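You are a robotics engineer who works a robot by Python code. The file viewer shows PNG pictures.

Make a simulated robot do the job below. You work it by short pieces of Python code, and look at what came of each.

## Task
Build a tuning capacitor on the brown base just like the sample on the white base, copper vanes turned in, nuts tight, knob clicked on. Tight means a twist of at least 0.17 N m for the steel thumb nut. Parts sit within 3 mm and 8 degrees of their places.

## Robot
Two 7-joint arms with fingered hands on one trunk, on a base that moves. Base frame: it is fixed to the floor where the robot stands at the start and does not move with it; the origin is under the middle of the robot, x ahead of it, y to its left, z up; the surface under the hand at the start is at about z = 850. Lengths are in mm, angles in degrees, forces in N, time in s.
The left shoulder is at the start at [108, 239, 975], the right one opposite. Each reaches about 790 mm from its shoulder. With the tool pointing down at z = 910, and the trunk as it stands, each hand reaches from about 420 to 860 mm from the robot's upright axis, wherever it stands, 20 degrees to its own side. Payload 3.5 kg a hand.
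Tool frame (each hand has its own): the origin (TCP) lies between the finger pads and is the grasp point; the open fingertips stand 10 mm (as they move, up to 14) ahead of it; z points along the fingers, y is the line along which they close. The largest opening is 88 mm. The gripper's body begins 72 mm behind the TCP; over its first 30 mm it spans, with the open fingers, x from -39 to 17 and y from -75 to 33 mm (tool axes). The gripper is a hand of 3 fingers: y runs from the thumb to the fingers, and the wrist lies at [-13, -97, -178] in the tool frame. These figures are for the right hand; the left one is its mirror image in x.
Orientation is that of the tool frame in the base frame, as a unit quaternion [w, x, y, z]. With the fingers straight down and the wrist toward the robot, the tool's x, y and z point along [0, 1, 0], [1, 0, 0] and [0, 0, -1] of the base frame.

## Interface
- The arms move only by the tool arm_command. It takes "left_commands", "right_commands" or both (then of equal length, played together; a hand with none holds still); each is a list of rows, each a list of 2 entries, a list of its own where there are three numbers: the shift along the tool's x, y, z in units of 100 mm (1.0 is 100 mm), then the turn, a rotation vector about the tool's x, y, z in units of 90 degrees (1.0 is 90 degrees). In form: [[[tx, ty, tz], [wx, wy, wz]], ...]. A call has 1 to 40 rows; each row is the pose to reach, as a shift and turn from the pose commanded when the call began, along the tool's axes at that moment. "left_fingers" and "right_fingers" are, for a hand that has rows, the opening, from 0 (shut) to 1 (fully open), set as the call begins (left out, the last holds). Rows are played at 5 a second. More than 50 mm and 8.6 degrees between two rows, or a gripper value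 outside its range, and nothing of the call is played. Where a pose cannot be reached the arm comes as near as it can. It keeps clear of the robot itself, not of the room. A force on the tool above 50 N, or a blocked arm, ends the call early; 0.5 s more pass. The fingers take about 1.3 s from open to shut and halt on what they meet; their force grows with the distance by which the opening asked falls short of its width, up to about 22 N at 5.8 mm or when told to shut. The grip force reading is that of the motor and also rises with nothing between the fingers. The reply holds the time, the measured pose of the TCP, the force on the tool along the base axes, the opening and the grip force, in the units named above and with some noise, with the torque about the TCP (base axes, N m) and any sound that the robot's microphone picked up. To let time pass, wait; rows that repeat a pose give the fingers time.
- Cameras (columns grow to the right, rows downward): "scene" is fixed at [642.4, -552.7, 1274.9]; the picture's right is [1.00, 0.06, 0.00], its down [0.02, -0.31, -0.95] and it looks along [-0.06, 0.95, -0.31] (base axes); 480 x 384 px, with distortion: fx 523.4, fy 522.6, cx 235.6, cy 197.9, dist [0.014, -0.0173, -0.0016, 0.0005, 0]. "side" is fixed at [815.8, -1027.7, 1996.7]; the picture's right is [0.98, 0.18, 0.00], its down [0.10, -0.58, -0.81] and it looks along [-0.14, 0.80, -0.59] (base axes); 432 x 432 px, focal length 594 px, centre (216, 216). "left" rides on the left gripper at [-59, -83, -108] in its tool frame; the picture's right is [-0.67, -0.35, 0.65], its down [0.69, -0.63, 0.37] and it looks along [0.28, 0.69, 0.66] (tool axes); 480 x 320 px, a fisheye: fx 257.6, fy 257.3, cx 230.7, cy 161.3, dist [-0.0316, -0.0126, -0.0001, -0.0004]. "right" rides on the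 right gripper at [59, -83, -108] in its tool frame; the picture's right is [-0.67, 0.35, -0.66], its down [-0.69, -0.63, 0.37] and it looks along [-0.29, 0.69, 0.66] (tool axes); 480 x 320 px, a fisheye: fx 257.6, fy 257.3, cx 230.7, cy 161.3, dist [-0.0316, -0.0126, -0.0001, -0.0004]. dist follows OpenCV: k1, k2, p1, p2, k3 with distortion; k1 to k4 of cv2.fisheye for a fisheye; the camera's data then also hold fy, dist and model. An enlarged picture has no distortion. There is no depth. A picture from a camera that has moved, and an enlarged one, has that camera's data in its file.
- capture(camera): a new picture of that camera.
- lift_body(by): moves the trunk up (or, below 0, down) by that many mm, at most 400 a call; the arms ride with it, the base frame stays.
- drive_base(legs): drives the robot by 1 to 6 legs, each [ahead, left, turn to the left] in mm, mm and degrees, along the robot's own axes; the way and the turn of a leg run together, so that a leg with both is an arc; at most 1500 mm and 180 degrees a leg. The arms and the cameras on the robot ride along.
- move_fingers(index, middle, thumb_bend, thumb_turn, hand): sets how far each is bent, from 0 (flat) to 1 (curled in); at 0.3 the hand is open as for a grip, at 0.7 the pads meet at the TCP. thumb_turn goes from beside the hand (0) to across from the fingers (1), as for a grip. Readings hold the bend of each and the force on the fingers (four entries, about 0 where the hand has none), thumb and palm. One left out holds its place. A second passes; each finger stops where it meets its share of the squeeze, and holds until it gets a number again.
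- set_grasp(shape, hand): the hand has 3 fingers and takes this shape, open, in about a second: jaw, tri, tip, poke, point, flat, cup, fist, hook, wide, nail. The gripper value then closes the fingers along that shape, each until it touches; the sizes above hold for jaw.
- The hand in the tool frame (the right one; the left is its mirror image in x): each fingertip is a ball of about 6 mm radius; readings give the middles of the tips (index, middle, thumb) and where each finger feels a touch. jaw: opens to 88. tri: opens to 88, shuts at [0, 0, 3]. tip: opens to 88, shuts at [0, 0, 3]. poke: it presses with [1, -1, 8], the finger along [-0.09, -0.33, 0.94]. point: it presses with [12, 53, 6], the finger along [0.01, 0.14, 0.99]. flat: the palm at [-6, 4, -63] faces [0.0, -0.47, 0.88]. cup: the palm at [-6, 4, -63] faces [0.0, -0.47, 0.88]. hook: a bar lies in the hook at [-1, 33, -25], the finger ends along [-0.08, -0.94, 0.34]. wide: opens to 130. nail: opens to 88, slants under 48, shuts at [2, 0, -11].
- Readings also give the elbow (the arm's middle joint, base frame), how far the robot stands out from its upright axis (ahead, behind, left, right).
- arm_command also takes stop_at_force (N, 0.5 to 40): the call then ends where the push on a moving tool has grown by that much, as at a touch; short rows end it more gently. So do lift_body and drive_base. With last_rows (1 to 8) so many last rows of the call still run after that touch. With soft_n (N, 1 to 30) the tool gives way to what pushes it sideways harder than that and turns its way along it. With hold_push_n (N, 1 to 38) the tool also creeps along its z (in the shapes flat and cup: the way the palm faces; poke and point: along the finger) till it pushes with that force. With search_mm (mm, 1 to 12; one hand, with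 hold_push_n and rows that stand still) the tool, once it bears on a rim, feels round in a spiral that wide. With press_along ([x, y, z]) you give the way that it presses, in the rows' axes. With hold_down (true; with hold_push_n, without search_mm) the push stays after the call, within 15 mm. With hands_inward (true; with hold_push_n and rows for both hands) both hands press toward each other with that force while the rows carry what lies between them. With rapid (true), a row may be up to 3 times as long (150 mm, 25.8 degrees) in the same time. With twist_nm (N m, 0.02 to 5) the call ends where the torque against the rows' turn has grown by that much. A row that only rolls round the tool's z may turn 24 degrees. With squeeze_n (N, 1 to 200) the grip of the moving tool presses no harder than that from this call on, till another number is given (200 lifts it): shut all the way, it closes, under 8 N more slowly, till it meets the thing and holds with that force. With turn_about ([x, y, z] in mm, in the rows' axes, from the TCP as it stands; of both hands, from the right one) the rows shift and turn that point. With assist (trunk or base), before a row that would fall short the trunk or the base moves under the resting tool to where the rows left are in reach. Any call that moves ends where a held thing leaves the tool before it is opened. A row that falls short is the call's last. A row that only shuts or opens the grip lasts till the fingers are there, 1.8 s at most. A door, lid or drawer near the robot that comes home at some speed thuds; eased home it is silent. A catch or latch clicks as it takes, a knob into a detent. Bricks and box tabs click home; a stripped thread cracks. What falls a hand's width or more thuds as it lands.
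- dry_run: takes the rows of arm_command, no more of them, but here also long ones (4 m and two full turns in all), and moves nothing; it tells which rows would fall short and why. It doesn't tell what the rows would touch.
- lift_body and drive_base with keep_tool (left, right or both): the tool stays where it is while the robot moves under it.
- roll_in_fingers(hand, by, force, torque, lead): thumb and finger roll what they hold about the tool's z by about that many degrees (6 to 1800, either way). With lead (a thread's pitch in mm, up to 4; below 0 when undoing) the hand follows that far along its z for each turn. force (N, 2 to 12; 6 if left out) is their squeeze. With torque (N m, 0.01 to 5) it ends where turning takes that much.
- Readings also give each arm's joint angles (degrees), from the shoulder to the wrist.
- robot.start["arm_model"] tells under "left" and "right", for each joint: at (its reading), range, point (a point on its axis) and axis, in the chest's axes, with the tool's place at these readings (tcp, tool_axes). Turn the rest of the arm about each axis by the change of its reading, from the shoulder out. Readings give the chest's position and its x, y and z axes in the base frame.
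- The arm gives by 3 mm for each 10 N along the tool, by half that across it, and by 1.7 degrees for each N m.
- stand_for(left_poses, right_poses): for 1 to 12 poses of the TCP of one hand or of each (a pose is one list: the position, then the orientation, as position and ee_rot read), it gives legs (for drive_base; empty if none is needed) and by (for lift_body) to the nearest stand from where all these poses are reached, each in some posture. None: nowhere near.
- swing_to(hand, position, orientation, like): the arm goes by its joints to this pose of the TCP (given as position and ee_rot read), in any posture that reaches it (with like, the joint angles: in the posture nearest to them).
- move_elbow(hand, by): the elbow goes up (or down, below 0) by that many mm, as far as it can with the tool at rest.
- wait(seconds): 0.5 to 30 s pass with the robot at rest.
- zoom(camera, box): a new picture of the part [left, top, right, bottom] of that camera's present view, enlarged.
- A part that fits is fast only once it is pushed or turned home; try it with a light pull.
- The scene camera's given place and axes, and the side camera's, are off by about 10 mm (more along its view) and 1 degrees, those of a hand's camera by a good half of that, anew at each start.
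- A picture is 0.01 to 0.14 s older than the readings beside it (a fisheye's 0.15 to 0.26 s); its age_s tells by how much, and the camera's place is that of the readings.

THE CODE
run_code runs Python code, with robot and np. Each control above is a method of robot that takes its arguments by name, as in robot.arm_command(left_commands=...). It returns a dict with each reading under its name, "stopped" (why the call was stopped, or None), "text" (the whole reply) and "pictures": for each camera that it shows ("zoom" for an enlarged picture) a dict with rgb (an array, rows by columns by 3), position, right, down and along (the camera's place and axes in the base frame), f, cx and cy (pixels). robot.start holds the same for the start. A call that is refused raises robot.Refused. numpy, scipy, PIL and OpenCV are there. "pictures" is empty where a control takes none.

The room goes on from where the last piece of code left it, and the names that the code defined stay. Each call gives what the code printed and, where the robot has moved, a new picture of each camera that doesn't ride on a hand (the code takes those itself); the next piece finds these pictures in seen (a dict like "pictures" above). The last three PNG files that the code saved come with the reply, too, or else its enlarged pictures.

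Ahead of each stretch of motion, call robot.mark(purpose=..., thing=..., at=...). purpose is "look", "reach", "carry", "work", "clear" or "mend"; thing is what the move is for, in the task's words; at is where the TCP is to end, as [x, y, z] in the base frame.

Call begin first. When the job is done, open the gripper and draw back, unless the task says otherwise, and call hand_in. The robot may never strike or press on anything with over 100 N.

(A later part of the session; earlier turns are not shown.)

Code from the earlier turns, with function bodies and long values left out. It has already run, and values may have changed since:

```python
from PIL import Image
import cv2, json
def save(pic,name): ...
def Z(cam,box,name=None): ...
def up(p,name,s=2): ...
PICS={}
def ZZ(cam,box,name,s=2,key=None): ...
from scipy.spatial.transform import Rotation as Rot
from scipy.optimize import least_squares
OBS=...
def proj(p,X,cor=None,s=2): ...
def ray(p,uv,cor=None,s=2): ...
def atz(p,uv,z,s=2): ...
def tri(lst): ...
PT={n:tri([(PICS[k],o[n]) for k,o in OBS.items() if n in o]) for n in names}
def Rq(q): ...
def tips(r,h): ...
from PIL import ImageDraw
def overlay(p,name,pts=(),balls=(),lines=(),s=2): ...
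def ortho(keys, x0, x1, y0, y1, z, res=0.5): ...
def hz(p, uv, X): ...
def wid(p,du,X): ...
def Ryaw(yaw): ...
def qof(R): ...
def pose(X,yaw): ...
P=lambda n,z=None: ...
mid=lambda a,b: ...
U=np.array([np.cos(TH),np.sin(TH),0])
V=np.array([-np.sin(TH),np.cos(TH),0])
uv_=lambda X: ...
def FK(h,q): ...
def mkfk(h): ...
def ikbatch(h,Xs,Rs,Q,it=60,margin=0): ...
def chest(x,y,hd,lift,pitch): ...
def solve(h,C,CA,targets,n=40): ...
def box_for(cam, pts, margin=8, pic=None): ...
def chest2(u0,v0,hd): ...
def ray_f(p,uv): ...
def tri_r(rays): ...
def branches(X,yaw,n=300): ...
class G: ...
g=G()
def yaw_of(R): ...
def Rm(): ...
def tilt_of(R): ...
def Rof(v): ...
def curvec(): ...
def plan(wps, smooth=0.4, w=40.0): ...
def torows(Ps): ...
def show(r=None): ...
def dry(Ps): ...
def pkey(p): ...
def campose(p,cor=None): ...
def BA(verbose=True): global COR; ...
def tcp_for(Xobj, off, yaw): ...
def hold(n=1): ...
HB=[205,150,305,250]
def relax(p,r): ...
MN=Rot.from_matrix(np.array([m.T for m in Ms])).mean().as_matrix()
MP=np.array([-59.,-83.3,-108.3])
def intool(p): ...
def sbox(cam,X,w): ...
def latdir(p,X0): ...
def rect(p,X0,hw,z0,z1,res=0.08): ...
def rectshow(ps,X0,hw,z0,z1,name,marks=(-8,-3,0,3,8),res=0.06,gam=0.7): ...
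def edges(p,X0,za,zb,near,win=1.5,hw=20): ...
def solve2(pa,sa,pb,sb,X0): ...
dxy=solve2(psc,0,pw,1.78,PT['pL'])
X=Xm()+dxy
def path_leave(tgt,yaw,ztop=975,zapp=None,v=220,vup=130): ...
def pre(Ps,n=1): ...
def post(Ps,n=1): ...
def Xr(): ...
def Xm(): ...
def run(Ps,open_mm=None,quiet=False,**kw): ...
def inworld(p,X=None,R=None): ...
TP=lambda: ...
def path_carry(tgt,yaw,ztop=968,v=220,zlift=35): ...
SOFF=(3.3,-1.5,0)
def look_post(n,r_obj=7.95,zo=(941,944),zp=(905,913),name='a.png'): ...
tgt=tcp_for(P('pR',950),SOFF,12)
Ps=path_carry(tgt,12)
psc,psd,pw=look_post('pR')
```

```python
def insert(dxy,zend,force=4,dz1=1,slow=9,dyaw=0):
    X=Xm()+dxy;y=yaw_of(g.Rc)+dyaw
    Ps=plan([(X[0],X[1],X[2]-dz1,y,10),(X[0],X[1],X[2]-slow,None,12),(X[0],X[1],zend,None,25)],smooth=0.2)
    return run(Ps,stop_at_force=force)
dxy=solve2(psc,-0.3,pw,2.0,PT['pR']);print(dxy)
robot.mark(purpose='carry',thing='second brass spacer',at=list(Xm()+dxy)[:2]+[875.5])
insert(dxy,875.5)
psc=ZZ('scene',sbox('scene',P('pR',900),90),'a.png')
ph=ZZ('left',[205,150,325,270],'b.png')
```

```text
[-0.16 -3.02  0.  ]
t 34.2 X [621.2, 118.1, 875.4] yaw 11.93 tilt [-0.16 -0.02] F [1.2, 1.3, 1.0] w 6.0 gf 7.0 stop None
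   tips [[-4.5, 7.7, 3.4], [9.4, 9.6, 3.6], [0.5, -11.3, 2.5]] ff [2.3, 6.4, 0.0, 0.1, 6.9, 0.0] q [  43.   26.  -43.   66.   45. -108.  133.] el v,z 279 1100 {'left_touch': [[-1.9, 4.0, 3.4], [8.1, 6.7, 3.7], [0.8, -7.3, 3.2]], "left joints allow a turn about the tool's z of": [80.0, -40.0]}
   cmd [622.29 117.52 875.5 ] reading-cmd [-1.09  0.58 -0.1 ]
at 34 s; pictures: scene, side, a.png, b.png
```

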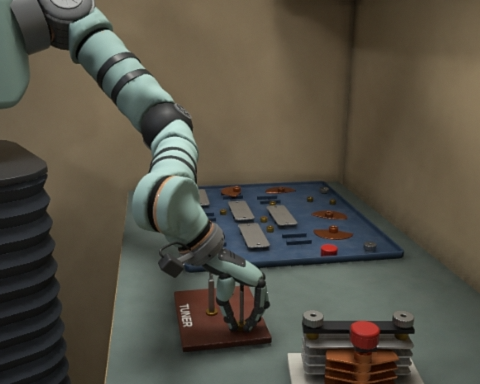

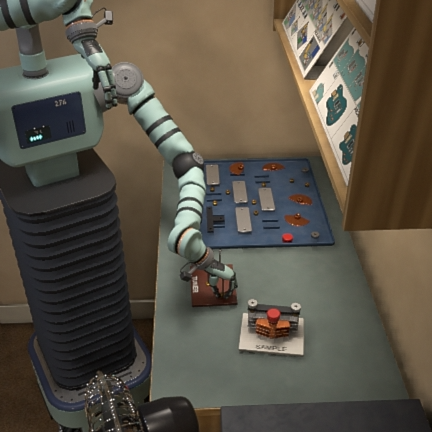

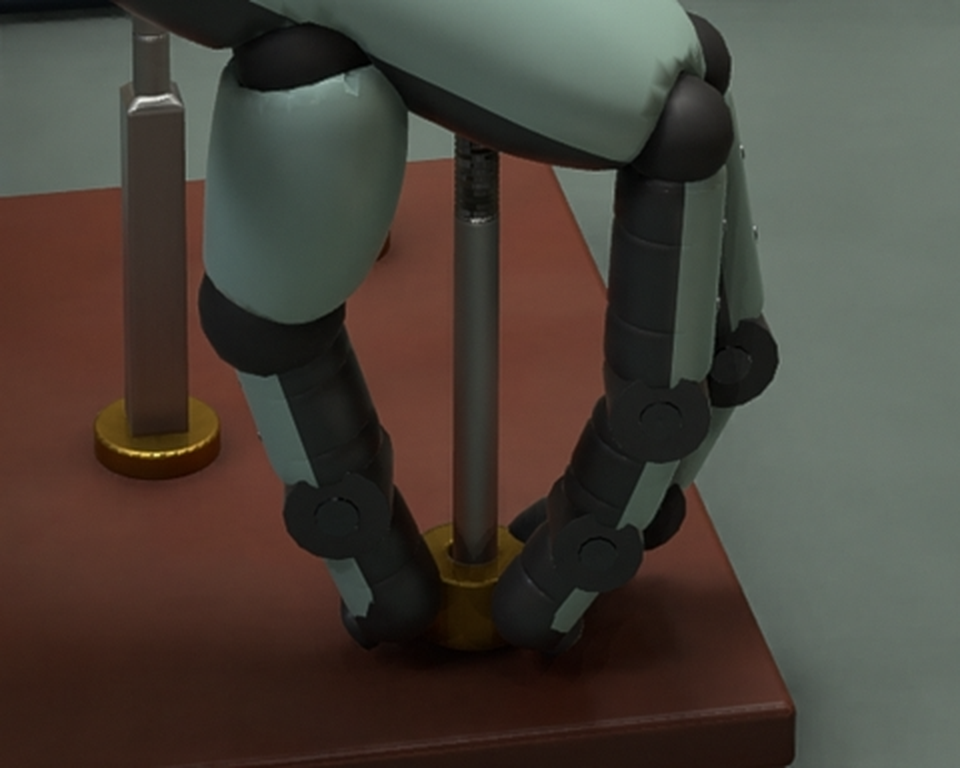

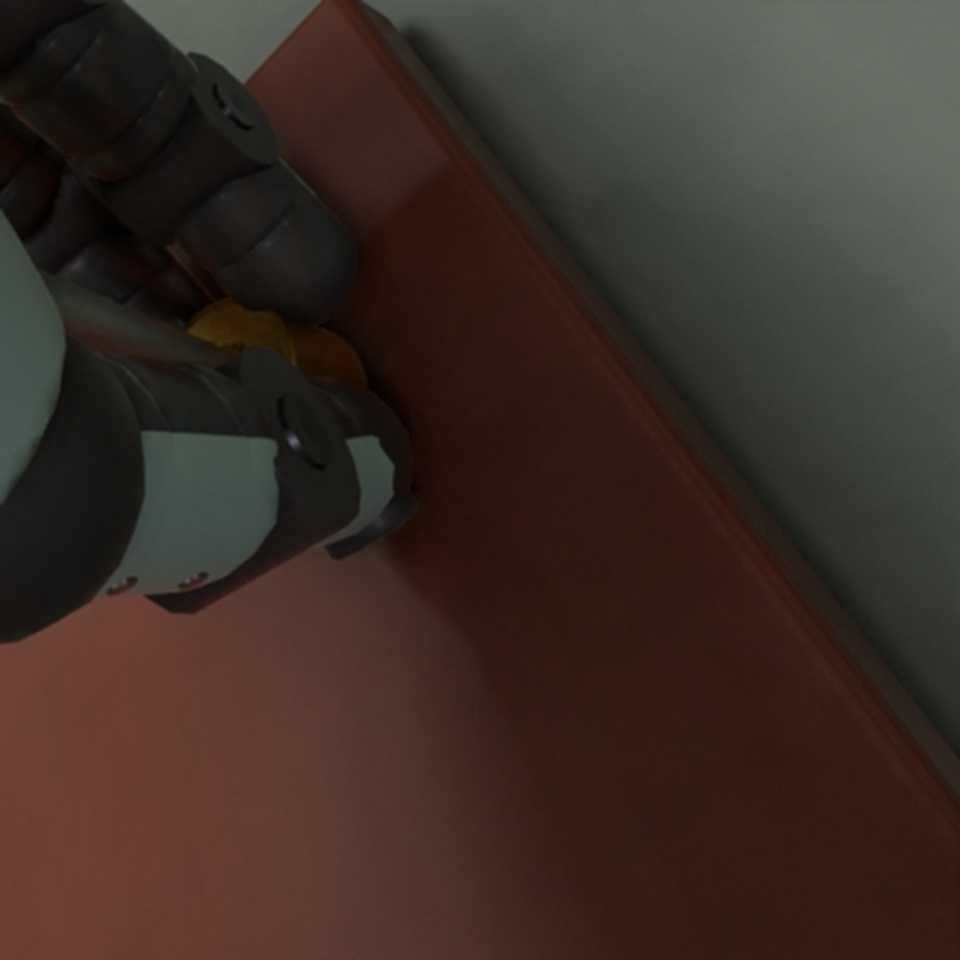

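```python
VC={'V1':('sdD',(277,298),(576,371)),'V2':('sdD',(314,96),(593,174)),'V3':('sdC',(149,232),(421,216)),'V4':('sdB',(607,149),(565,296))}
VD={}
for n,(k,a,b) in VC.items():
    z=PT[n][2]-10;A=atz(PICS[k],a,z);B=atz(PICS[k],b,z);m=(A+B)/2-PT[n];e=(B-A)/np.linalg.norm(B-A);nn=np.array([-e[1],e[0],0])
    if n=='V1':ref=-V
    elif n=='V4':ref=-U
    else:ref=V
    if nn@ref<0:nn=-nn
    VD[n]=np.degrees(np.arctan2(nn[1],nn[0]));print(n,PT[n],'dir',VD[n],'chord',np.linalg.norm(B-A),'mid',m@nn,m@e)
e=PT['pL']-PT['pR'];BYAW=np.degrees(np.arctan2(e[1],e[0]))-90;print('base yaw',BYAW)
BU=Ryaw(BYAW)[:,1];BV=Ryaw(BYAW)[:,0];BC=mid('pL','pR');print('shaft',(PT['sh']-BC)@BU,(PT['sh']-BC)@BV)
p=ZZ('scene',sbox('scene',P('sh',900),60),None);rectshow([p,PICS['sdE'],PICS['rE'],PICS['lE'],PICS['l2']],PT['sh'],8,885,940,'a.png',marks=(0,),res=0.06)
for q in [p,PICS['sdE'],PICS['rE'],PICS['lE'],PICS['l2']]:
    w=latdir(q,PT['sh'])[1];print(np.degrees(np.arctan2(w[1],w[0])),edges(q,PT['sh'],885,905,[-4.8,4.8],win=1.4))
for n,yg in(('V1',-86),('V1',-70),('V2',70),('V2',55),('V3',90),('V3',70),('V4',100),('V4',-100)):
    print(n,yg,[(o[0],o[1]) for o in branches(P(n),yg)])
```

```text
V1 [795.97 527.22 868.05] dir -103.44298464419842 chord 83.51507917240322 mid 1.3113960397136 0.4792627348698969
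V2 [796.84 621.49 868.22] dir 72.47662515890715 chord 82.8951229523744 mid -0.6269032571543085 0.7316421964342911
V3 [691.47 813.34 867.85] dir 106.00316714520281 chord 83.38146450662941 mid -1.0058868135283465 -0.16140880696427884
V4 [575.57 781.05 876.81] dir 179.60845913683028 chord 84.84772474203349 mid 0.023677453041799714 1.6882815974606418
base yaw 14.021927681189752
shaft -34.92555510199361 0.0014689975984442049
96.38123888196081 [-4.48  4.4 ]
101.22808605037837 [-3.88  4.16]
15.803218628454507 [-3.92  4.24]
-34.689048941173795 [-5.84  5.  ]
-34.6937200834124 [-5.48  5.56]
V1 -86 []
V1 -70 [(29, array([ 33.,  43.,  89.,  31.,  37., -98., -68.])), (29, array([ 33.,  73., -89.,  31.,  -8.,  59.,  61.]))]
V2 70 [(52, array([ 25.,  29.,  60.,  54., -13., -90.,  94.])), (45, array([  43.,   78.,  -95.,   54., -119.,   65.,  -75.]))]
V2 55 [(60, array([  9.,  38.,  34.,  62.,  19., -91.,  96.])), (41, array([  44.,   82., -101.,   63., -123.,   53.,  -73.]))]
V3 90 [(58, array([  -3.,   35.,   60.,   64.,   16., -102.,  109.])), (55, array([   8.,   92.,  -76.,   64., -108.,   54.,  -64.]))]
V3 70 [(55, array([-10.,  32.,  58.,  72.,  21., -90.,  89.])), (47, array([  21.,   95., -100.,   73., -117.,   34.,  -53.]))]
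V4 100 [(37, array([ -13.,   17.,   61.,   96.,   28., -127.,  128.])), (44, array([  -5.,  102.,  -70.,   96., -120.,   56.,  -32.]))]
V4 -100 [(37, array([ -27.,   46.,   55.,   51.,  125., -127.,  -78.])), (49, array([ -7.,  89., -91.,  51.,   5.,  88.,  -8.]))]
at 34 s; pictures: a.png
```

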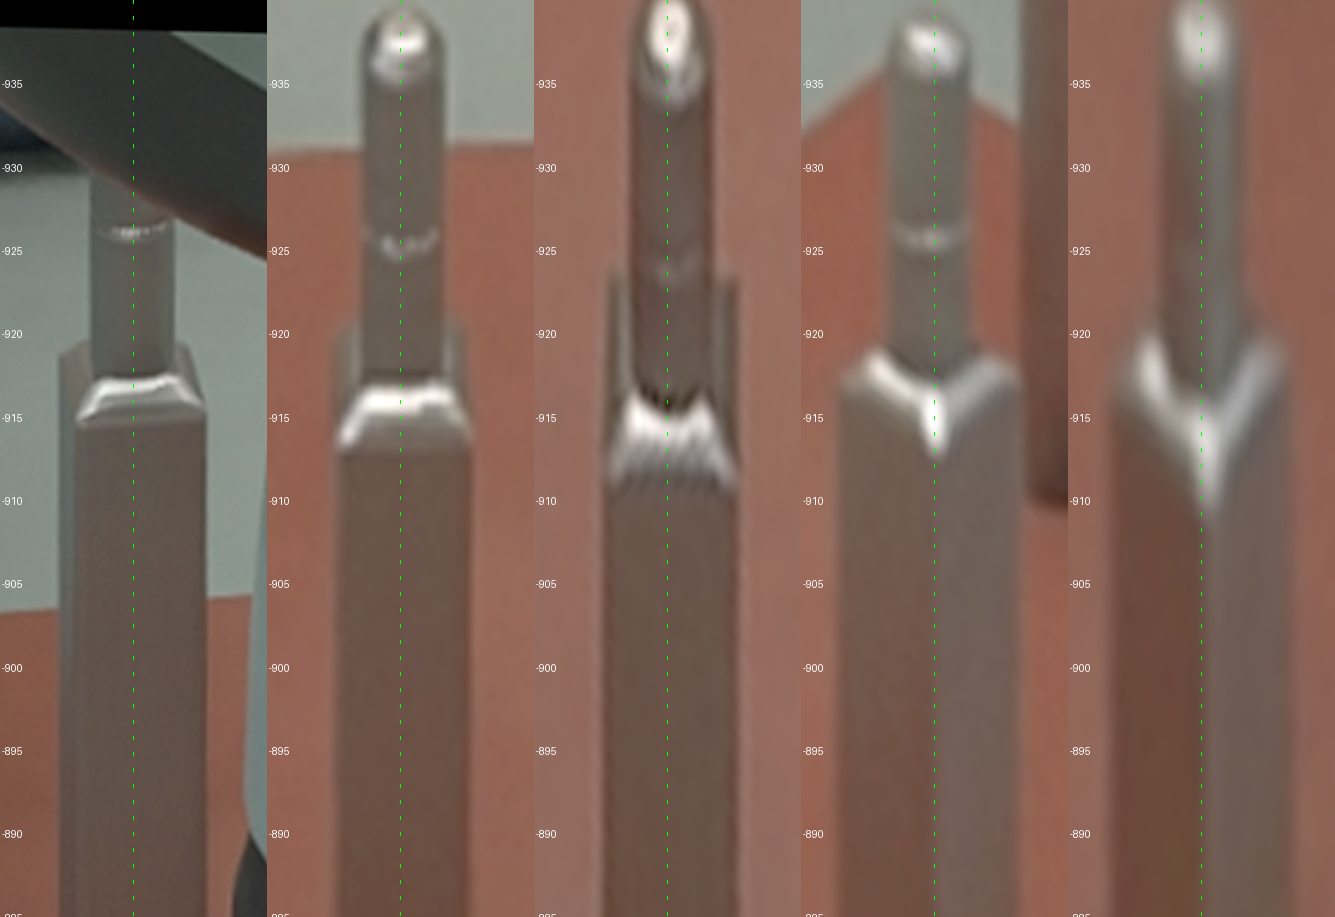

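```python
R12=Ryaw(12)
pa=intool(PICS['l4']);Xa=np.array([606.7,377.9,915.7])
for n in('S2','S1'):
    t=(PT[n]-Xa)@R12;print(n,t,atz(pa,OBS['l4'][n],t[2]))
for k in('l4b','l4c','l4d'):
    for n,uv in OBS[k].items():
        t=(PT[n]-Xa)@R12;o,dd=ray(intool(PICS[k]),uv);e=t-o;print(n,(e-dd*(e@dd)))
pb=intool(ZZ('left',HB,None));print(pb['f'],pb['cx'],pb['cy'],PICS['l4']['f'],PICS['l4']['cx'],PICS['l4']['cy'])
for n,X,uv in(('S2',[606.0,374.2,866.9],(327,455)),('S1',[567.97,377.2,865.7],(300,478))):
    t=(PT[n]-np.array(X))@R12;o,dd=ray(pb,uv);e=t-o;print(n,t,atz(pb,uv,t[2]),e-dd*(e@dd))
# native pixel of the index fingertip by both zooms
for p_,uv in((pa,(316,147)),(pb,(285,203))):
    o,dd=ray(p_,uv);print(dd,atz(p_,uv,3.4))
print(np.array(g.n))
```

```text
S2 [-1.21 -0.12 49.84] [-1.21 -0.41 49.84]
S1 [  9.56 -39.99  49.86] [  9.51 -40.15  49.86]
pL [-0.41  0.19 -0.5 ]
P1f [-0.1  -0.09  0.2 ]
S6 [-0.32  0.11  0.37]
P2n [-0.14 -0.03  0.24]
Bs [ 0.03 -0.02 -0.02]
S8 [-0.27 -0.    0.6 ]
P3f [-0.12 -0.11  0.4 ]
P2f [-0.28 -0.1   0.72]
S5 [-0.22 -0.17  0.54]
N1 [-0.09  0.24 -0.5 ]
1147.2 120.7 51.7 734.1 145.9 42.6
S2 [2.26 1.33 1.04] [-0.64 -1.5   1.04] [ 1.93  1.25 -1.96]
S1 [ 2.19 -1.96 -0.14] [ 1.28 -2.29 -0.14] [ 0.71  0.02 -0.39]
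[0.3  0.67 0.68] [-5.32 20.45  3.4 ]
[0.3  0.67 0.68] [-5.61 19.82  3.4 ]
[[ 0.03 -1.8  -1.3 ]
 [ 0.65 -0.14 -0.9 ]
 [-1.09  0.58 -0.1 ]]
at 34 s; pictures: 129_zoom.png
```

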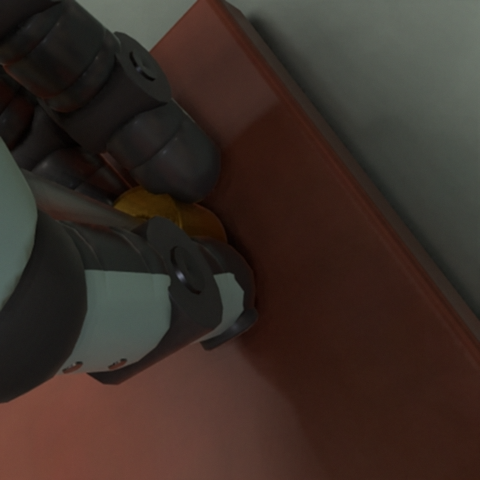

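```python
def planeview(p,X0,yaw,hw,hh,res=0.12):
    # top view of the level plane through X0; up = direction yaw
    R=Ryaw(yaw);a=np.arange(hh,-hh,-res);b=np.arange(hw,-hw,-res)
    Pp=np.array(X0)+a[:,None,None]*R[:,1]+b[None,:,None]*R[:,0]
    uv=(proj(p,Pp,s=1)-0.5).astype(np.float32)
    return cv2.remap(p['rgb'],uv[...,0],uv[...,1],cv2.INTER_CUBIC)
def grid(a,hw,hh,res,step=10):
    im=Image.fromarray((255*(a/255.)**0.7).astype(np.uint8));d=ImageDraw.Draw(im)
    for x in np.arange(-100,101,step):
        for y in np.arange(-100,101,step):
            u,v=(hw-x)/res,(hh-y)/res;d.line([u-2,v,u+2,v],fill=(0,255,0));d.line([u,v-2,u,v+2],fill=(0,255,0))
    return np.array(im)
ims=[grid(planeview(PICS[VC[n][0]],P(n,PT[n][2]-10),VD[n],50,50,0.16),50,50,0.16) for n in VC]
Image.fromarray(np.vstack([np.hstack(ims[:2]),np.hstack(ims[2:])])).save('a.png')
ims=[grid(planeview(PICS[VC[n][0]],P(n),VD[n],15,15,0.1),15,15,0.1,4.3) for n in VC]
Image.fromarray(np.hstack(ims)).save('b.png')
```

```text
at 34 s; pictures: a.png, b.png
```

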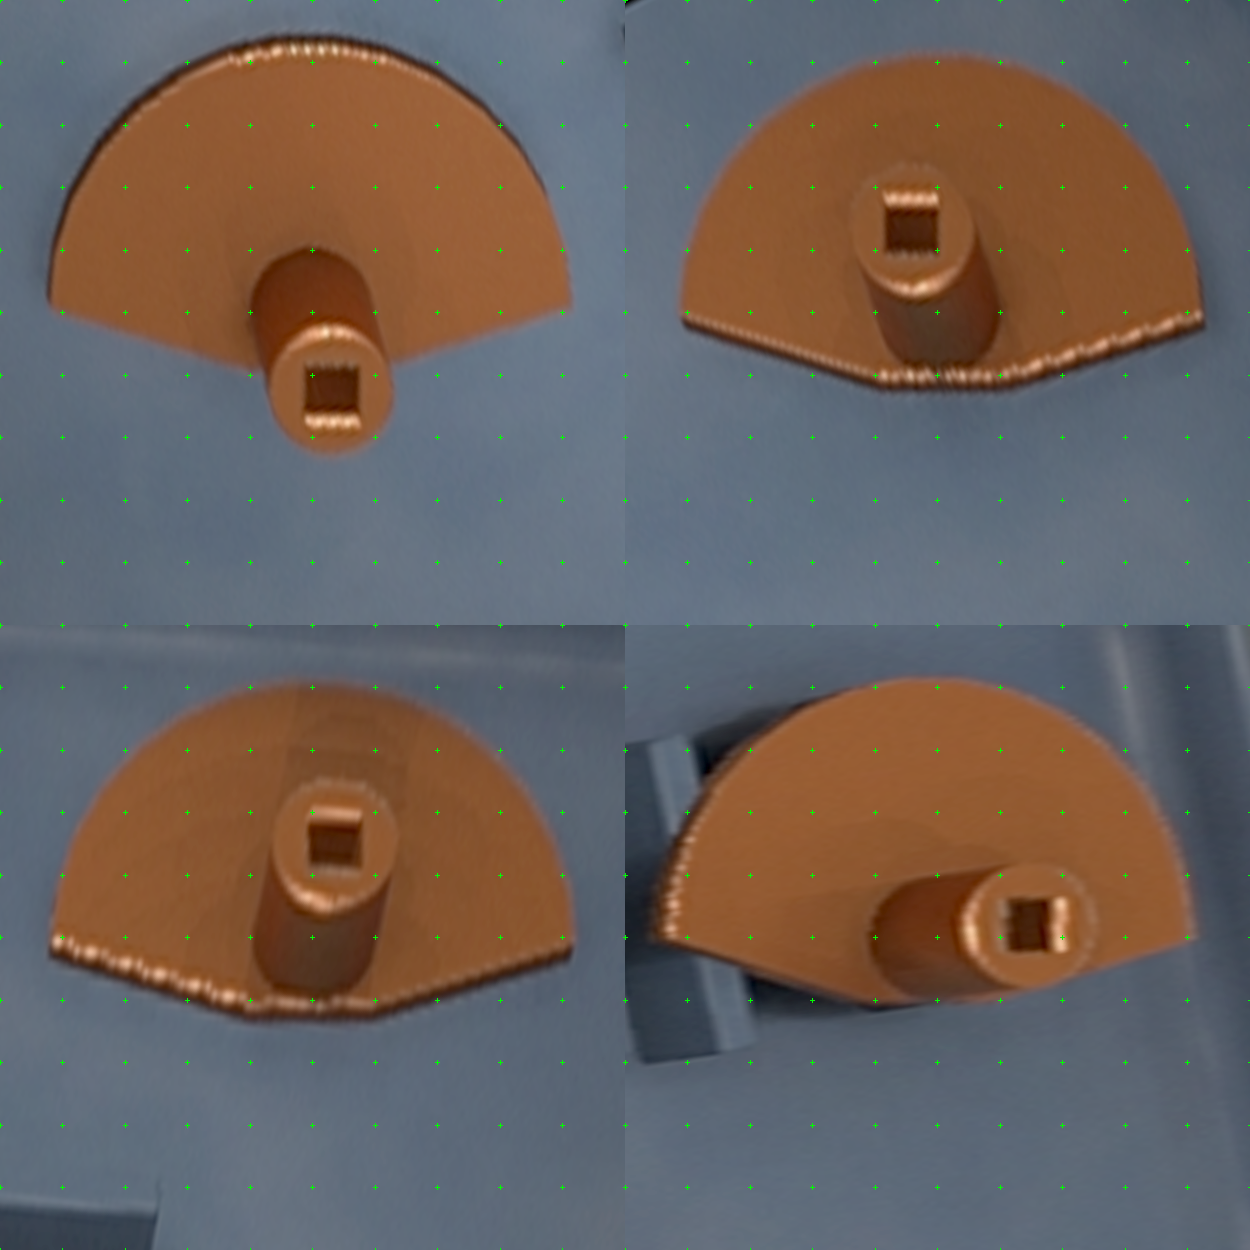

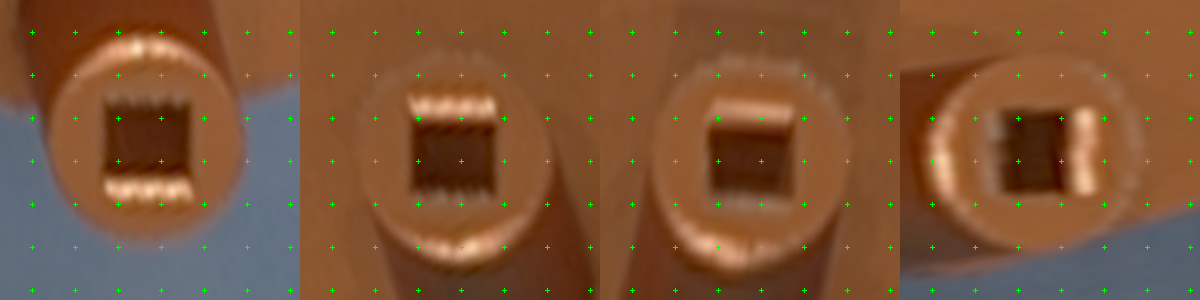

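```python
from scipy.ndimage import map_coordinates
def resample(poly,step):
    poly=np.array(poly,float);P_=[];T_=[]
    for a,b in zip(poly,np.roll(poly,-1,0)):
        L=np.linalg.norm(b-a);n=max(1,int(round(L/step)))
        for i in range(n): P_.append(a+(b-a)*(i+.5)/n);T_.append((b-a)/L)
    return np.array(P_),np.array(T_)
def circ(r,c=(0,0),n=40):
    t=np.arange(n)*2*np.pi/n;return np.stack([c[0]+r*np.cos(t),c[1]+r*np.sin(t)],1),np.stack([-np.sin(t),np.cos(t)],1)
def sil(PTn,z0,z1,cam,mode='out'):
    # outline of a prism (CCW), seen from cam (object frame); returns points, tangents, outward normals
    P_,T_=PTn;N_=np.stack([T_[:,1],-T_[:,0]],1);front=((cam[:2]-P_)*N_).sum(1)>0
    z=np.where(front,z0,z1) if mode=='out' else np.full(len(P_),z1)
    k=np.ones(len(P_),bool) if mode!='far' else ~front
    if mode=='near': k=front;z=np.full(len(P_),z0)
    return np.c_[P_,z][k],np.c_[T_,0*z][k],np.c_[N_,0*z][k]
def sides(r,c,z0,z1,cam,step=1.):
    w=np.array(c)-cam[:2];D=np.linalg.norm(w);w/=D;e=np.array([-w[1],w[0]]);zs=np.arange(z0,z1+1e-6,step);out=[]
    for s in(-1,1):
        n=-w*r/D+s*e*np.sqrt(1-(r/D)**2);q=np.array(c)+r*n
        out.append((np.c_[np.tile(q,(len(zs),1)),zs],np.tile([0,0,1.],(len(zs),1)),np.tile([n[0],n[1],0],(len(zs),1))))
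    return cat(out)
def cat(L): return tuple(np.vstack([l[i] for l in L]) for i in range(3))
t_=np.radians(np.linspace(-90,90,49))
VOUT=resample(np.vstack([41.7*np.c_[np.cos(t_),np.sin(t_)],[[-11,10],[-11,-10]]]),2.7)
def m_vane(cam):   # origin: hub top, x: blade direction
    return cat([sil(VOUT,-12,-10,cam),sil(circ(9.95),0,-0.3,cam,'far'),sides(9.95,(0,0),-9,-1.5,cam)])
def m_spacer(cam): return cat([sil(circ(7.95),-9.8,-0.2,cam),sides(7.95,(0,0),-9,-1,cam)])
def warm(c): return (c[...,0]-c[...,2])/(c.sum(-1)+1e-6)>0.27
def Rpose(v): return Rot.from_rotvec(np.radians([v[4],v[5],0])).as_matrix()@Rot.from_euler('z',v[3],degrees=True).as_matrix()
def shifted(p,dl):
    if p['cam']!='left': return p
    q=dict(p);Rr=Rot.from_rotvec(np.radians(dl[3:6])).as_matrix()
    q['position']=g.Xc+dl[:3]+Rr@(p['position']-g.Xc);campose(p);q['_R']=Rr@p['_R'];return q
def fit(pics,objs,hand_sig=(2,2,2,.12,.12,.12),ranges=(3.5,2.2,1.2,0.7,0.5),name=None,dl0=None):
    # objs: (model, pose6, sigma6, inside test or None, cameras or None); returns poses and the hand's offset
    x0=np.concatenate([np.zeros(6)]+[np.array(o[1],float) for o in objs]);sg=np.concatenate([hand_sig]+[o[2] for o in objs]).astype(float);sg=np.maximum(sg,1e-4);x=x0.copy()
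    if dl0 is not None: x[:len(dl0)]=dl0
    ims=[cv2.GaussianBlur(p['rgb'].astype(np.float32),(0,0),0.8) for p in pics]
    for rg in ranges:
        M=[]
        for ip,p in enumerate(pics):
            q=shifted(p,x[:6]);o,Rc=campose(q);h,w=ims[ip].shape[:2]
            for io,ob in enumerate(objs):
                if len(ob)>4 and ob[4] and p['cam'] not in ob[4]: continue
                v=x[6+6*io:12+6*io];R=Rpose(v);Pm,Tm,Nm=ob[0]((o-v[:3])@R);W=v[:3]+Pm@R.T
                dep=(W-o)@Rc[:,2];k=dep>30;Pm,Tm,Nm,W,dep=Pm[k],Tm[k],Nm[k],W[k],dep[k]
                if not len(W): continue
                uv=proj(q,W,s=1);t=proj(q,W+0.1*Tm@R.T,s=1)-uv;n=np.c_[t[:,1],-t[:,0]];n/=np.linalg.norm(n,axis=1)[:,None]+1e-9
                n*=np.sign(((proj(q,W+0.1*Nm@R.T,s=1)-uv)*n).sum(1))[:,None]
                ppm=p['f']/dep;half=np.maximum(rg*ppm,2.0);s=np.linspace(-1,1,41)[None]*half[:,None]
                def samp(s):
                    Q=uv[:,None]+s[...,None]*n[:,None]-0.5
                    return np.stack([map_coordinates(ims[ip][...,c],[Q[...,1],Q[...,0]],order=1,mode='nearest') for c in range(3)],-1)
                gr=np.linalg.norm(np.sqrt(samp(s+0.8))-np.sqrt(samp(s-0.8)),axis=-1)
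                sc=gr*np.exp(-0.5*(s/half[:,None])**2)
                if ob[3] is not None: sc=sc*ob[3](samp(s-2.5))
                sc[:,1:-1]*=(gr[:,1:-1]>=gr[:,:-2])&(gr[:,1:-1]>=gr[:,2:]);sc[:,0]=sc[:,-1]=0
                i=sc.argmax(1);ar=np.arange(len(i));ok=(sc[ar,i]>0.3)&(uv[:,0]>3)&(uv[:,0]<w-3)&(uv[:,1]>3)&(uv[:,1]<h-3)
                if ok.any(): M.append((ip,io,Pm[ok],(uv+s[ar,i][:,None]*n)[ok],n[ok],np.maximum(0.5,0.12*ppm[ok])))
        def res(x,pri=True):
            qs=[shifted(p,x[:6]) for p in pics];r=[]
            for ip,io,Pm,tg,n,sd in M:
                v=x[6+6*io:12+6*io];e=((proj(qs[ip],v[:3]+Pm@Rpose(v).T,s=1)-tg)*n).sum(1)/sd
                c=max(1.0,rg*1.5);r.append(np.sign(e)*c*np.sqrt(np.log1p((e/c)**2))*0.5 if pri else e)
            return np.concatenate(r+[(x-x0)/sg]) if pri else r
        s_=least_squares(res,x,x_scale=sg,max_nfev=25);x=s_.x
    sd=np.sqrt(np.diag(np.linalg.inv(s_.jac.T@s_.jac)));E=res(x,False)
    if name:
        outs=[]
        for ip,p in enumerate(pics):
            q=shifted(p,x[:6]);o,Rc=campose(q);S=640/p['rgb'].shape[0]
            im=Image.fromarray((255*(p['rgb']/255.)**0.75).astype(np.uint8));im=im.resize((int(im.width*S),640),Image.LANCZOS);d=ImageDraw.Draw(im)
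            for io,ob in enumerate(objs):
                v=x[6+6*io:12+6*io];R=Rpose(v);W=v[:3]+ob[0]((o-v[:3])@R)[0]@R.T;W=W[(W-o)@Rc[:,2]>30]
                for u,vv in proj(q,W,s=S): d.ellipse([u-1,vv-1,u+1,vv+1],fill=(0,255,255))
            for (jp,io,Pm,tg,n,_),e in zip(M,E):
                if jp==ip:
                    for (u,vv),ee in zip(tg*S,e): d.ellipse([u-1,vv-1,u+1,vv+1],fill=(0,255,0) if abs(ee)<2 else (255,0,255))
            outs.append(np.array(im))
        Image.fromarray(np.hstack(outs)).save(name)
    g.fitinfo=[(pics[m[0]]['cam'],m[1],int((abs(e)<2).sum()),len(e)) for m,e in zip(M,E)]
    return [x[6+6*i:12+6*i] for i in range(len(objs))],x[:6],sd
VP={}
for n,ks in(('V1',('sdD','scD')),('V2',('sdD','scD')),('V3',('sdC','scC')),('V4',('sdB','scB'))):
    o,dl,sd=fit([PICS[k] for k in ks],[(m_vane,list(PT[n])+[VD[n],0,0],(2,2,1,3,3,3),warm)],name='a.png' if n=='V2' else 'b.png',ranges=(2.2,1.2,.7,.5))
    VP[n]=o[0];print(n,o[0],sd[6:],g.fitinfo)
```

```text
V1 [ 796.12  526.91  867.54 -103.52   -0.75    0.02] [0.07 0.31 0.16 0.54 0.15 0.19] [('side', 0, 106, 112), ('scene', 0, 103, 109)]
V2 [797.05 622.34 868.48  73.51  -1.82  -0.  ] [0.1  0.35 0.19 0.61 0.19 0.21] [('side', 0, 101, 112), ('scene', 0, 92, 116)]
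V3 [691.74 813.78 867.86 105.63  -1.14  -0.1 ] [0.11 0.42 0.18 0.75 0.19 0.21] [('side', 0, 107, 115), ('scene', 0, 102, 114)]
V4 [575.41 781.49 876.69 179.89  -0.15  -0.77] [0.11 0.49 0.23 0.4  0.18 0.3 ] [('side', 0, 95, 112), ('scene', 0, 76, 93)]
at 34 s; pictures: a.png, b.png
```

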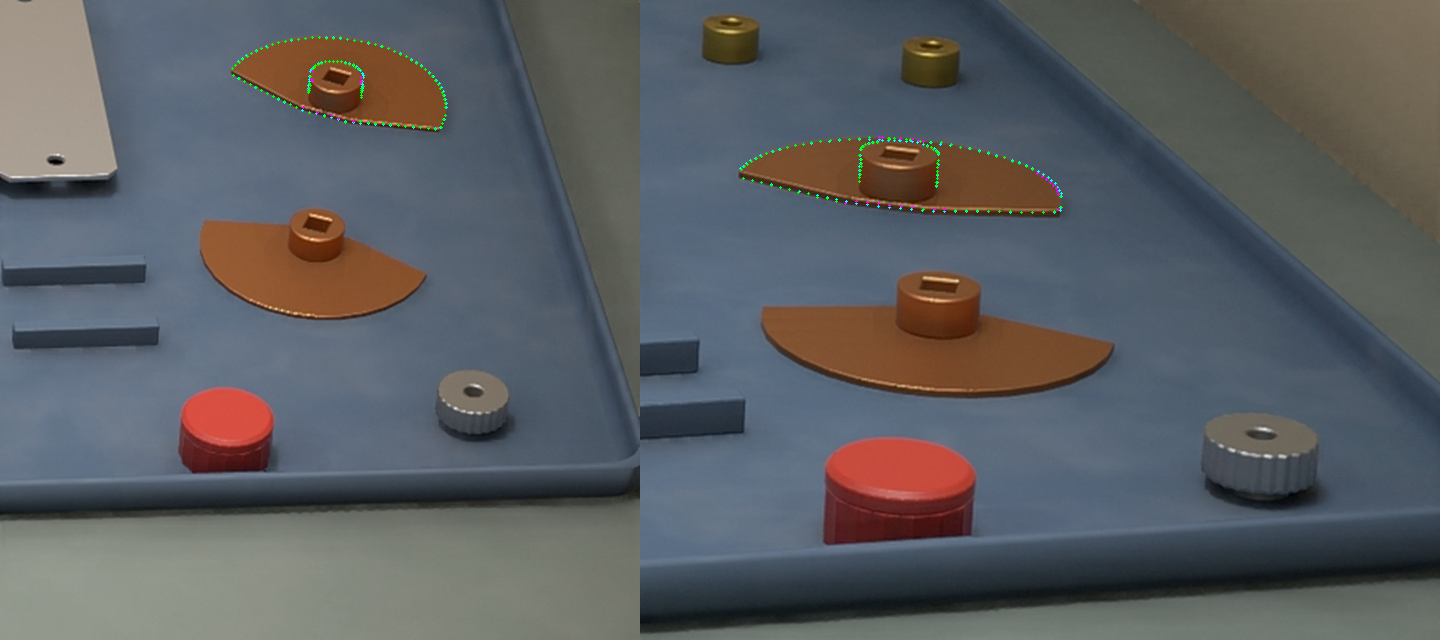

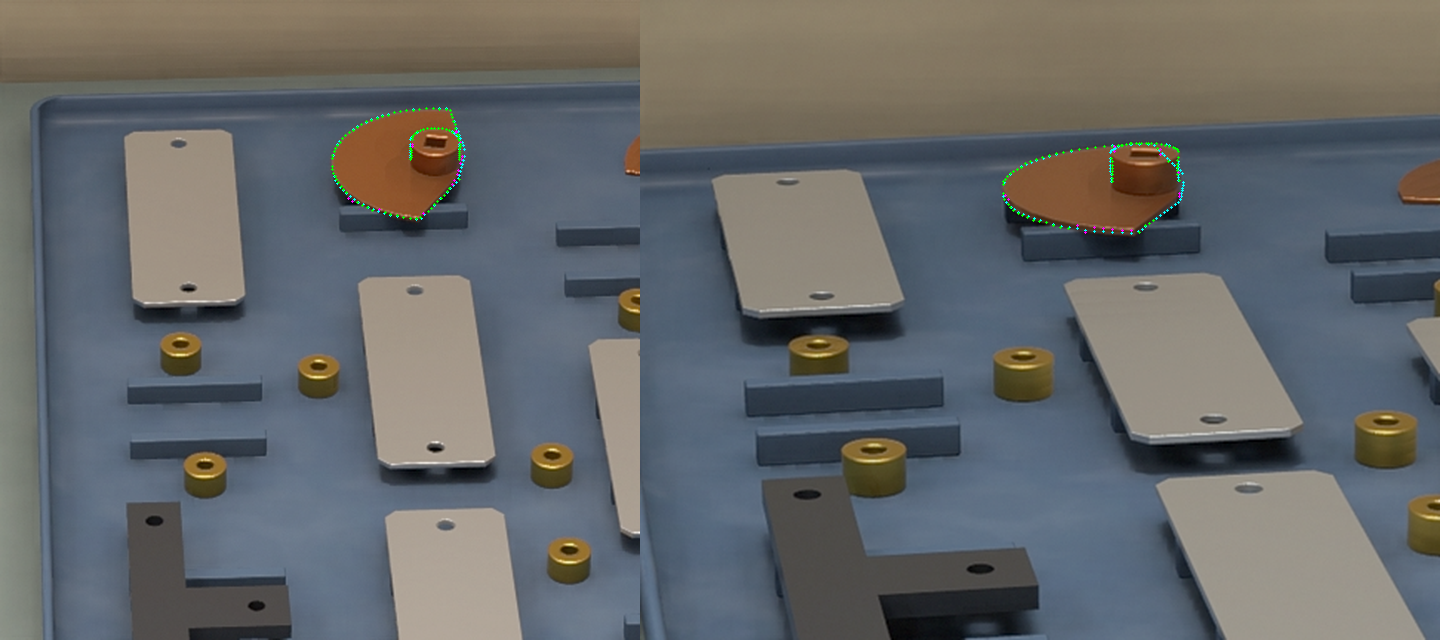

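```python
def path_leave(tgt,yaw,ztop=975,v=220,vup=130,zapp=None):
    X=Xm();zapp=zapp or tgt[2]+30
    d=np.array(tgt[:2])-X[:2];L=np.linalg.norm(d);e=d/L
    la=min(150,L*0.55);a=X[:2]+e*la;y0=yaw_of(g.Rc)
    return post(plan([(X[0],X[1],ztop,None,vup),(a[0],a[1],ztop,y0+(yaw-y0)*la/L,v),(tgt[0],tgt[1],zapp,yaw,v),(*tgt,yaw,80)]))
def release(thing,w):
    robot.mark(purpose='clear',thing=thing,at=list(Xm()));run(hold(1),open_mm=w,quiet=True)
GOFF=np.array([1.8,-1.2,0])
release('second brass spacer',31)
tgt=tcp_for(list(VP['V2'][:2])+[890],GOFF,66)
Ps=path_leave(tgt,66);print(len(Ps),dry(Ps))
robot.mark(purpose='reach',thing='first copper vane',at=list(tgt[:2])+[868.5])
run(Ps)
HW=[150,100,380,320]
pw=inworld(ZZ('left',HW,None))
v0=VP['V2'].copy();v0[4:]=0;v0[2]=867.9
o,dl,sd=fit([pw],[(m_vane,v0,(.01,.01,.01,1,.01,.01),warm)],name='a.png');print(o,dl,sd,g.fitinfo)
ZZ('scene',sbox('scene',P('sh',895),90),'b.png');
```

```text
21 every row is in reach
left fingertips at the last pose, as now bent (base frame): [[812.0, 640.0, 887.0], [799.0, 647.0, 887.0], [790.0, 602.0, 887.0]]
t 40.2 X [799.6, 624.4, 890.1] yaw 65.99 tilt [ 0.22 -0.05] F [0.1, 0.2, 0.2] w 30.4 gf 0.0 stop None
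   tips [[-5.7, 21.2, 3.0], [10.2, 20.3, 3.0], [0.6, -23.0, 3.2]] ff [0.0, 0.1, 0.0, 0.0, 0.0, 0.0] q [   4.   60.    0.   62.   54. -100.  130.] el v,z 525 1140 {"left joints allow a turn about the tool's z of": [70.0, -40.0]}
   cmd [799.18 622.7  890.  ] reading-cmd [0.42 1.7  0.1 ]
[array([797.05, 622.34, 867.9 ,  73.89,  -0.  ,  -0.  ])] [-0.33 -0.36  2.78  0.04  0.01 -0.01] [0.16 0.52 0.62 0.12 0.12 0.12 0.01 0.01 0.01 0.5  0.01 0.01] [('left', 0, 57, 67)]
at 40 s; pictures: scene, side, a.png, b.png
```

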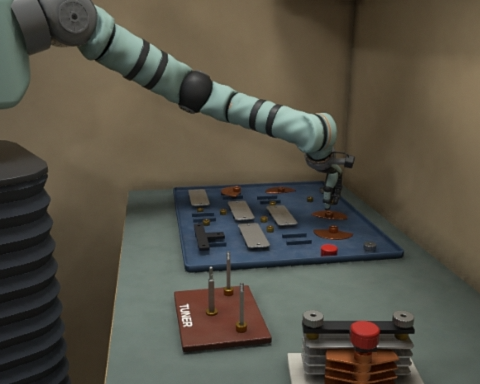

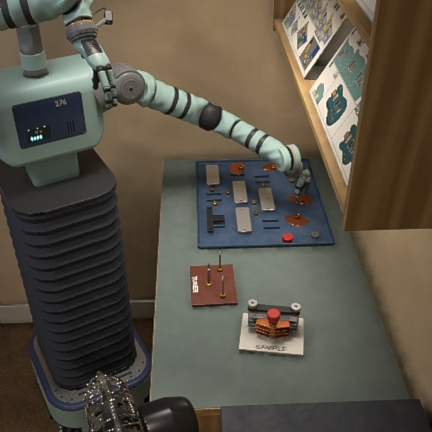

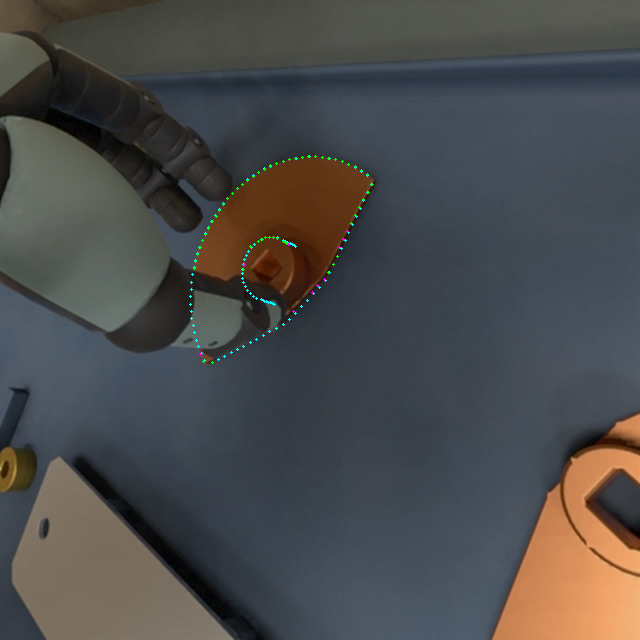

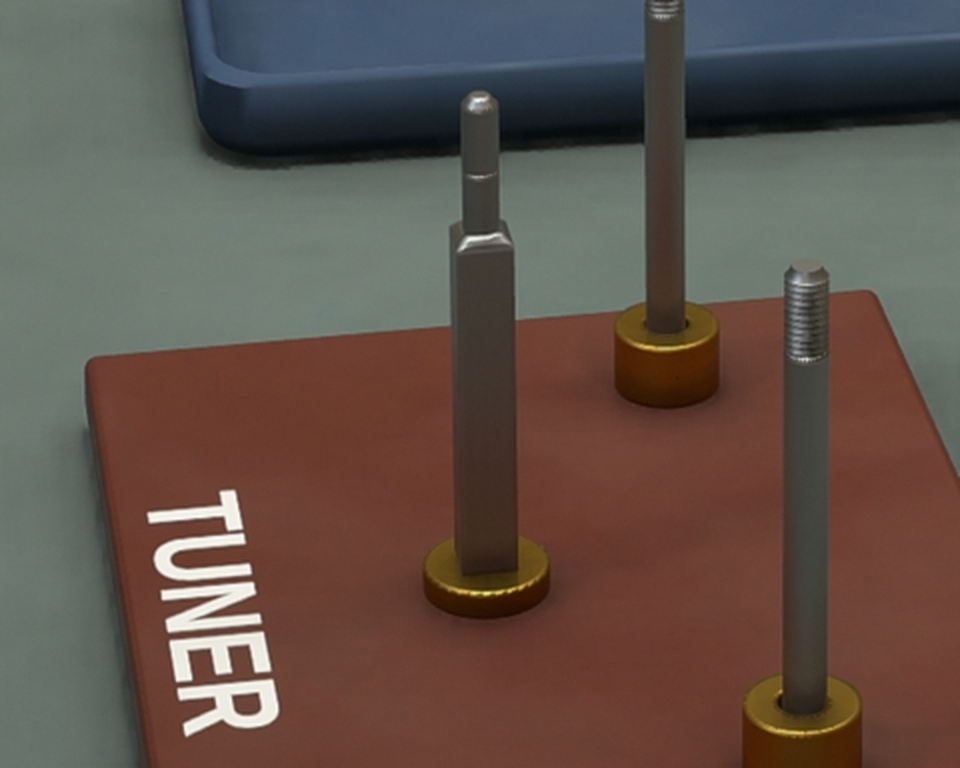

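```python
b=box_for('left',[P('V1')+d_ for d_ in([45,45,0],[-45,-45,0],[45,-45,0],[-45,45,0])],margin=5);print(b)
pw2=inworld(ZZ('left',b,None))
v1=VP['V1'].copy();v1[4:]=0;v1[2]=867.9
o,dl,sd=fit([pw,pw2],[(m_vane,v0,(.3,.3,.1,1,.01,.01),warm),(m_vane,v1,(.3,.3,.1,1,.01,.01),warm)],name='a.png',dl0=dl);print(o,dl,sd[:6],g.fitinfo)
psc=ZZ('scene',sbox('scene',P('V2',885),60),None);overlay(psc,'b.png',balls=[(t,6) for t in TP()])
psd=ZZ('side',sbox('side',P('V2',885),50),None);overlay(psd,'c.png',balls=[(t,6) for t in TP()])
```

```text
[274, 171, 480, 320]
[array([797.06, 622.55, 867.91,  74.09,  -0.  ,  -0.  ]), array([ 796.12,  526.69,  867.89, -103.11,   -0.  ,    0.  ])] [-0.26  0.29  2.34  0.03  0.   -0.01] [0.25 0.27 0.27 0.1  0.11 0.11] [('left', 0, 57, 69), ('left', 1, 33, 41), ('left', 0, 27, 37), ('left', 1, 66, 88)]
at 40 s; pictures: a.png, b.png, c.png
```

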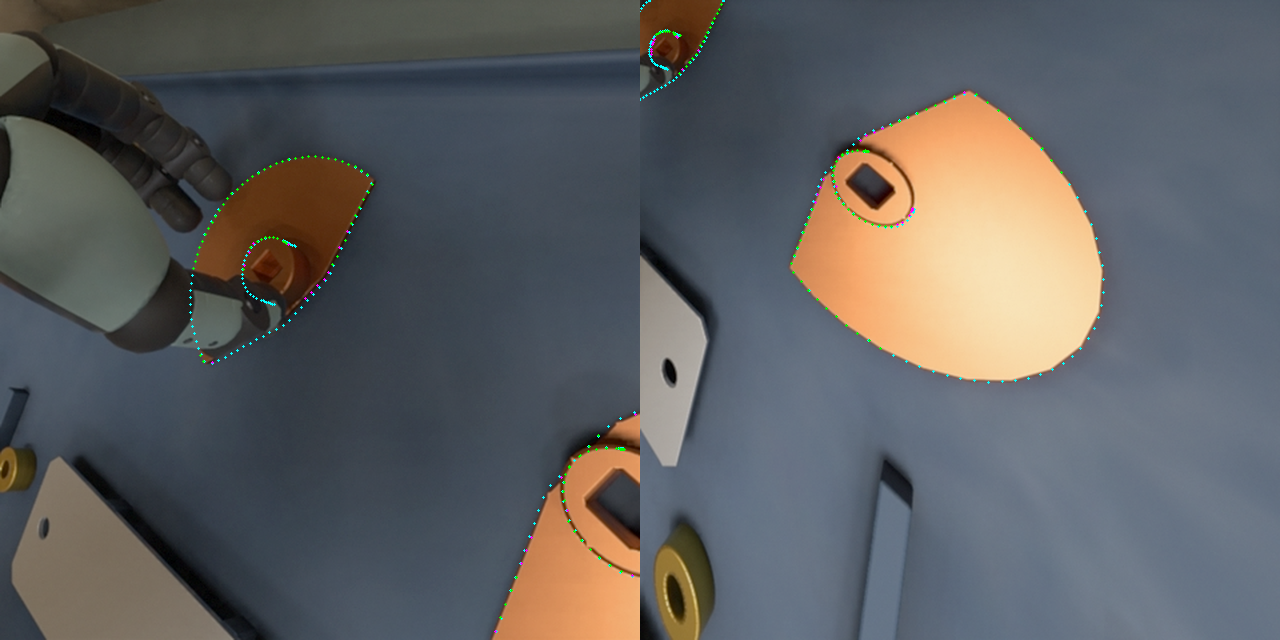

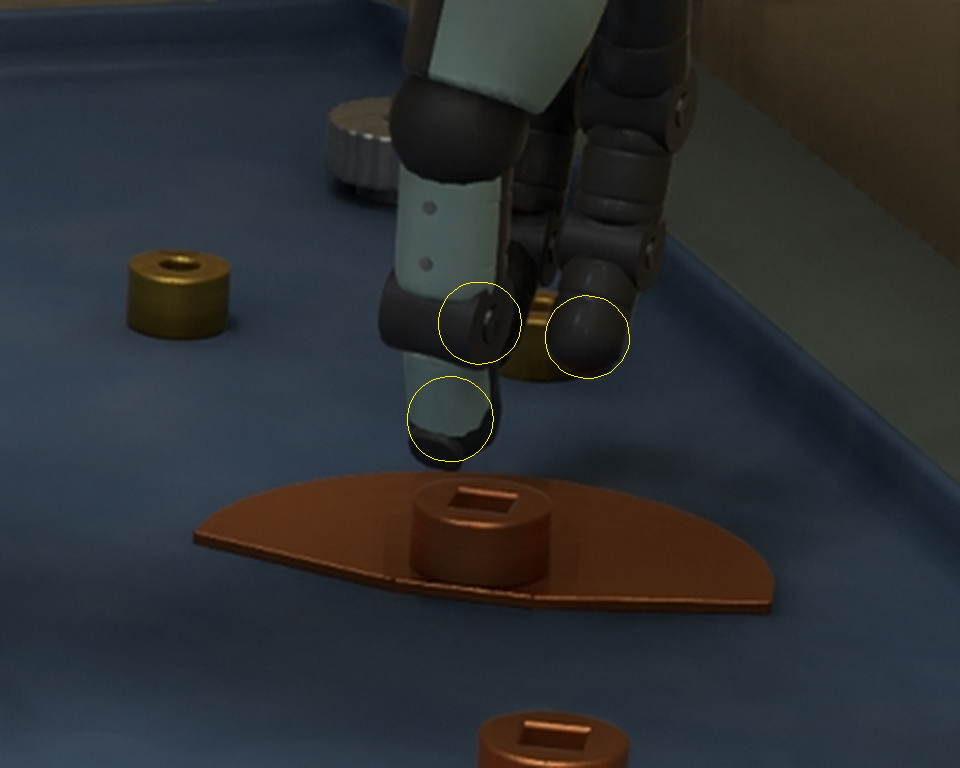

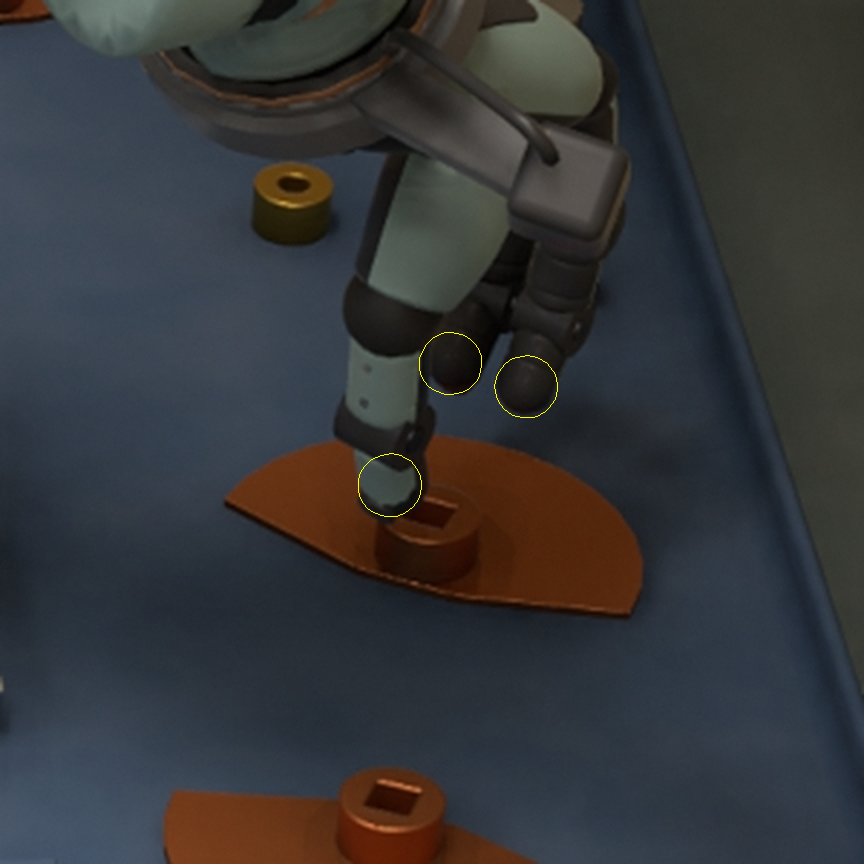

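```python
tgt=tcp_for(list(VP['V2'][:2])+[867.3],GOFF,66)-[-0.2,0.7,0]
robot.mark(purpose='reach',thing='first copper vane',at=list(tgt))
run(plan([(*tgt,None,45)]))
run(hold(2),open_mm=0,squeeze_n=14)
pw=inworld(ZZ('left',HW,None));psc=ZZ('scene',sbox('scene',P('V2',870),60),None);psd=ZZ('side',sbox('side',P('V2',870),50),None)
o,dl,sd=fit([pw,psc,psd],[(m_vane,v0,(2,2,1,3,2,2),warm)],name='a.png');print(o,dl,sd,g.fitinfo)
print('in tool',(o[0][:3]-g.Xc-dl[:3])@g.Rc)
```

```text
t 41.4 X [801.0, 622.8, 866.4] yaw 65.87 tilt [0.25 0.06] F [0.4, 0.0, 0.2] w 30.4 gf 0.0 stop None
   tips [[-5.7, 21.2, 3.0], [10.2, 20.3, 3.0], [0.6, -23.0, 3.2]] ff [0.0, 0.0, 0.0, 0.0, 0.0, 0.0] q [  7.  58.  -2.  57.  51. -95. 128.] el v,z 510 1131 {"left joints allow a turn about the tool's z of": [70.0, -30.0]}
   cmd [799.38 622.   867.3 ] reading-cmd [ 1.62  0.8  -0.9 ]
t 42.9 X [801.0, 622.4, 866.5] yaw 65.87 tilt [0.25 0.06] F [0.5, -0.4, -0.2] w 11.4 gf 9.5 stop None
   tips [[-5.0, 10.9, 3.1], [9.0, 13.0, 3.4], [-0.2, -12.2, 3.5]] ff [4.8, 6.4, 0.0, 0.1, 8.9, 0.0] q [  7.  58.  -2.  57.  51. -95. 128.] el v,z 510 1131 {'left_mean force': [0.09, 0.02, 0.27], 'left_touch': [[-2.6, 7.4, 3.2], [6.3, 10.3, 4.6], [1.3, -9.0, 3.4]], 'right_mean force': [0.07, -0.16, -0.08], "left joints allow a turn about the tool's z of": [70.0, -30.0]}
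   cmd [799.38 622.   867.3 ] reading-cmd [ 1.62  0.4  -0.8 ]
[array([797.24, 624.05, 869.08,  71.43,  -2.69,   0.67])] [ 1.22 -0.64  1.31  0.01 -0.01 -0.01] [0.14 0.52 0.58 0.12 0.12 0.12 0.08 0.29 0.14 0.32 0.17 0.15] [('left', 0, 52, 52), ('scene', 0, 62, 74), ('side', 0, 57, 69)]
in tool [ 4.16  1.09 -0.47]
at 43 s; pictures: scene, side
```

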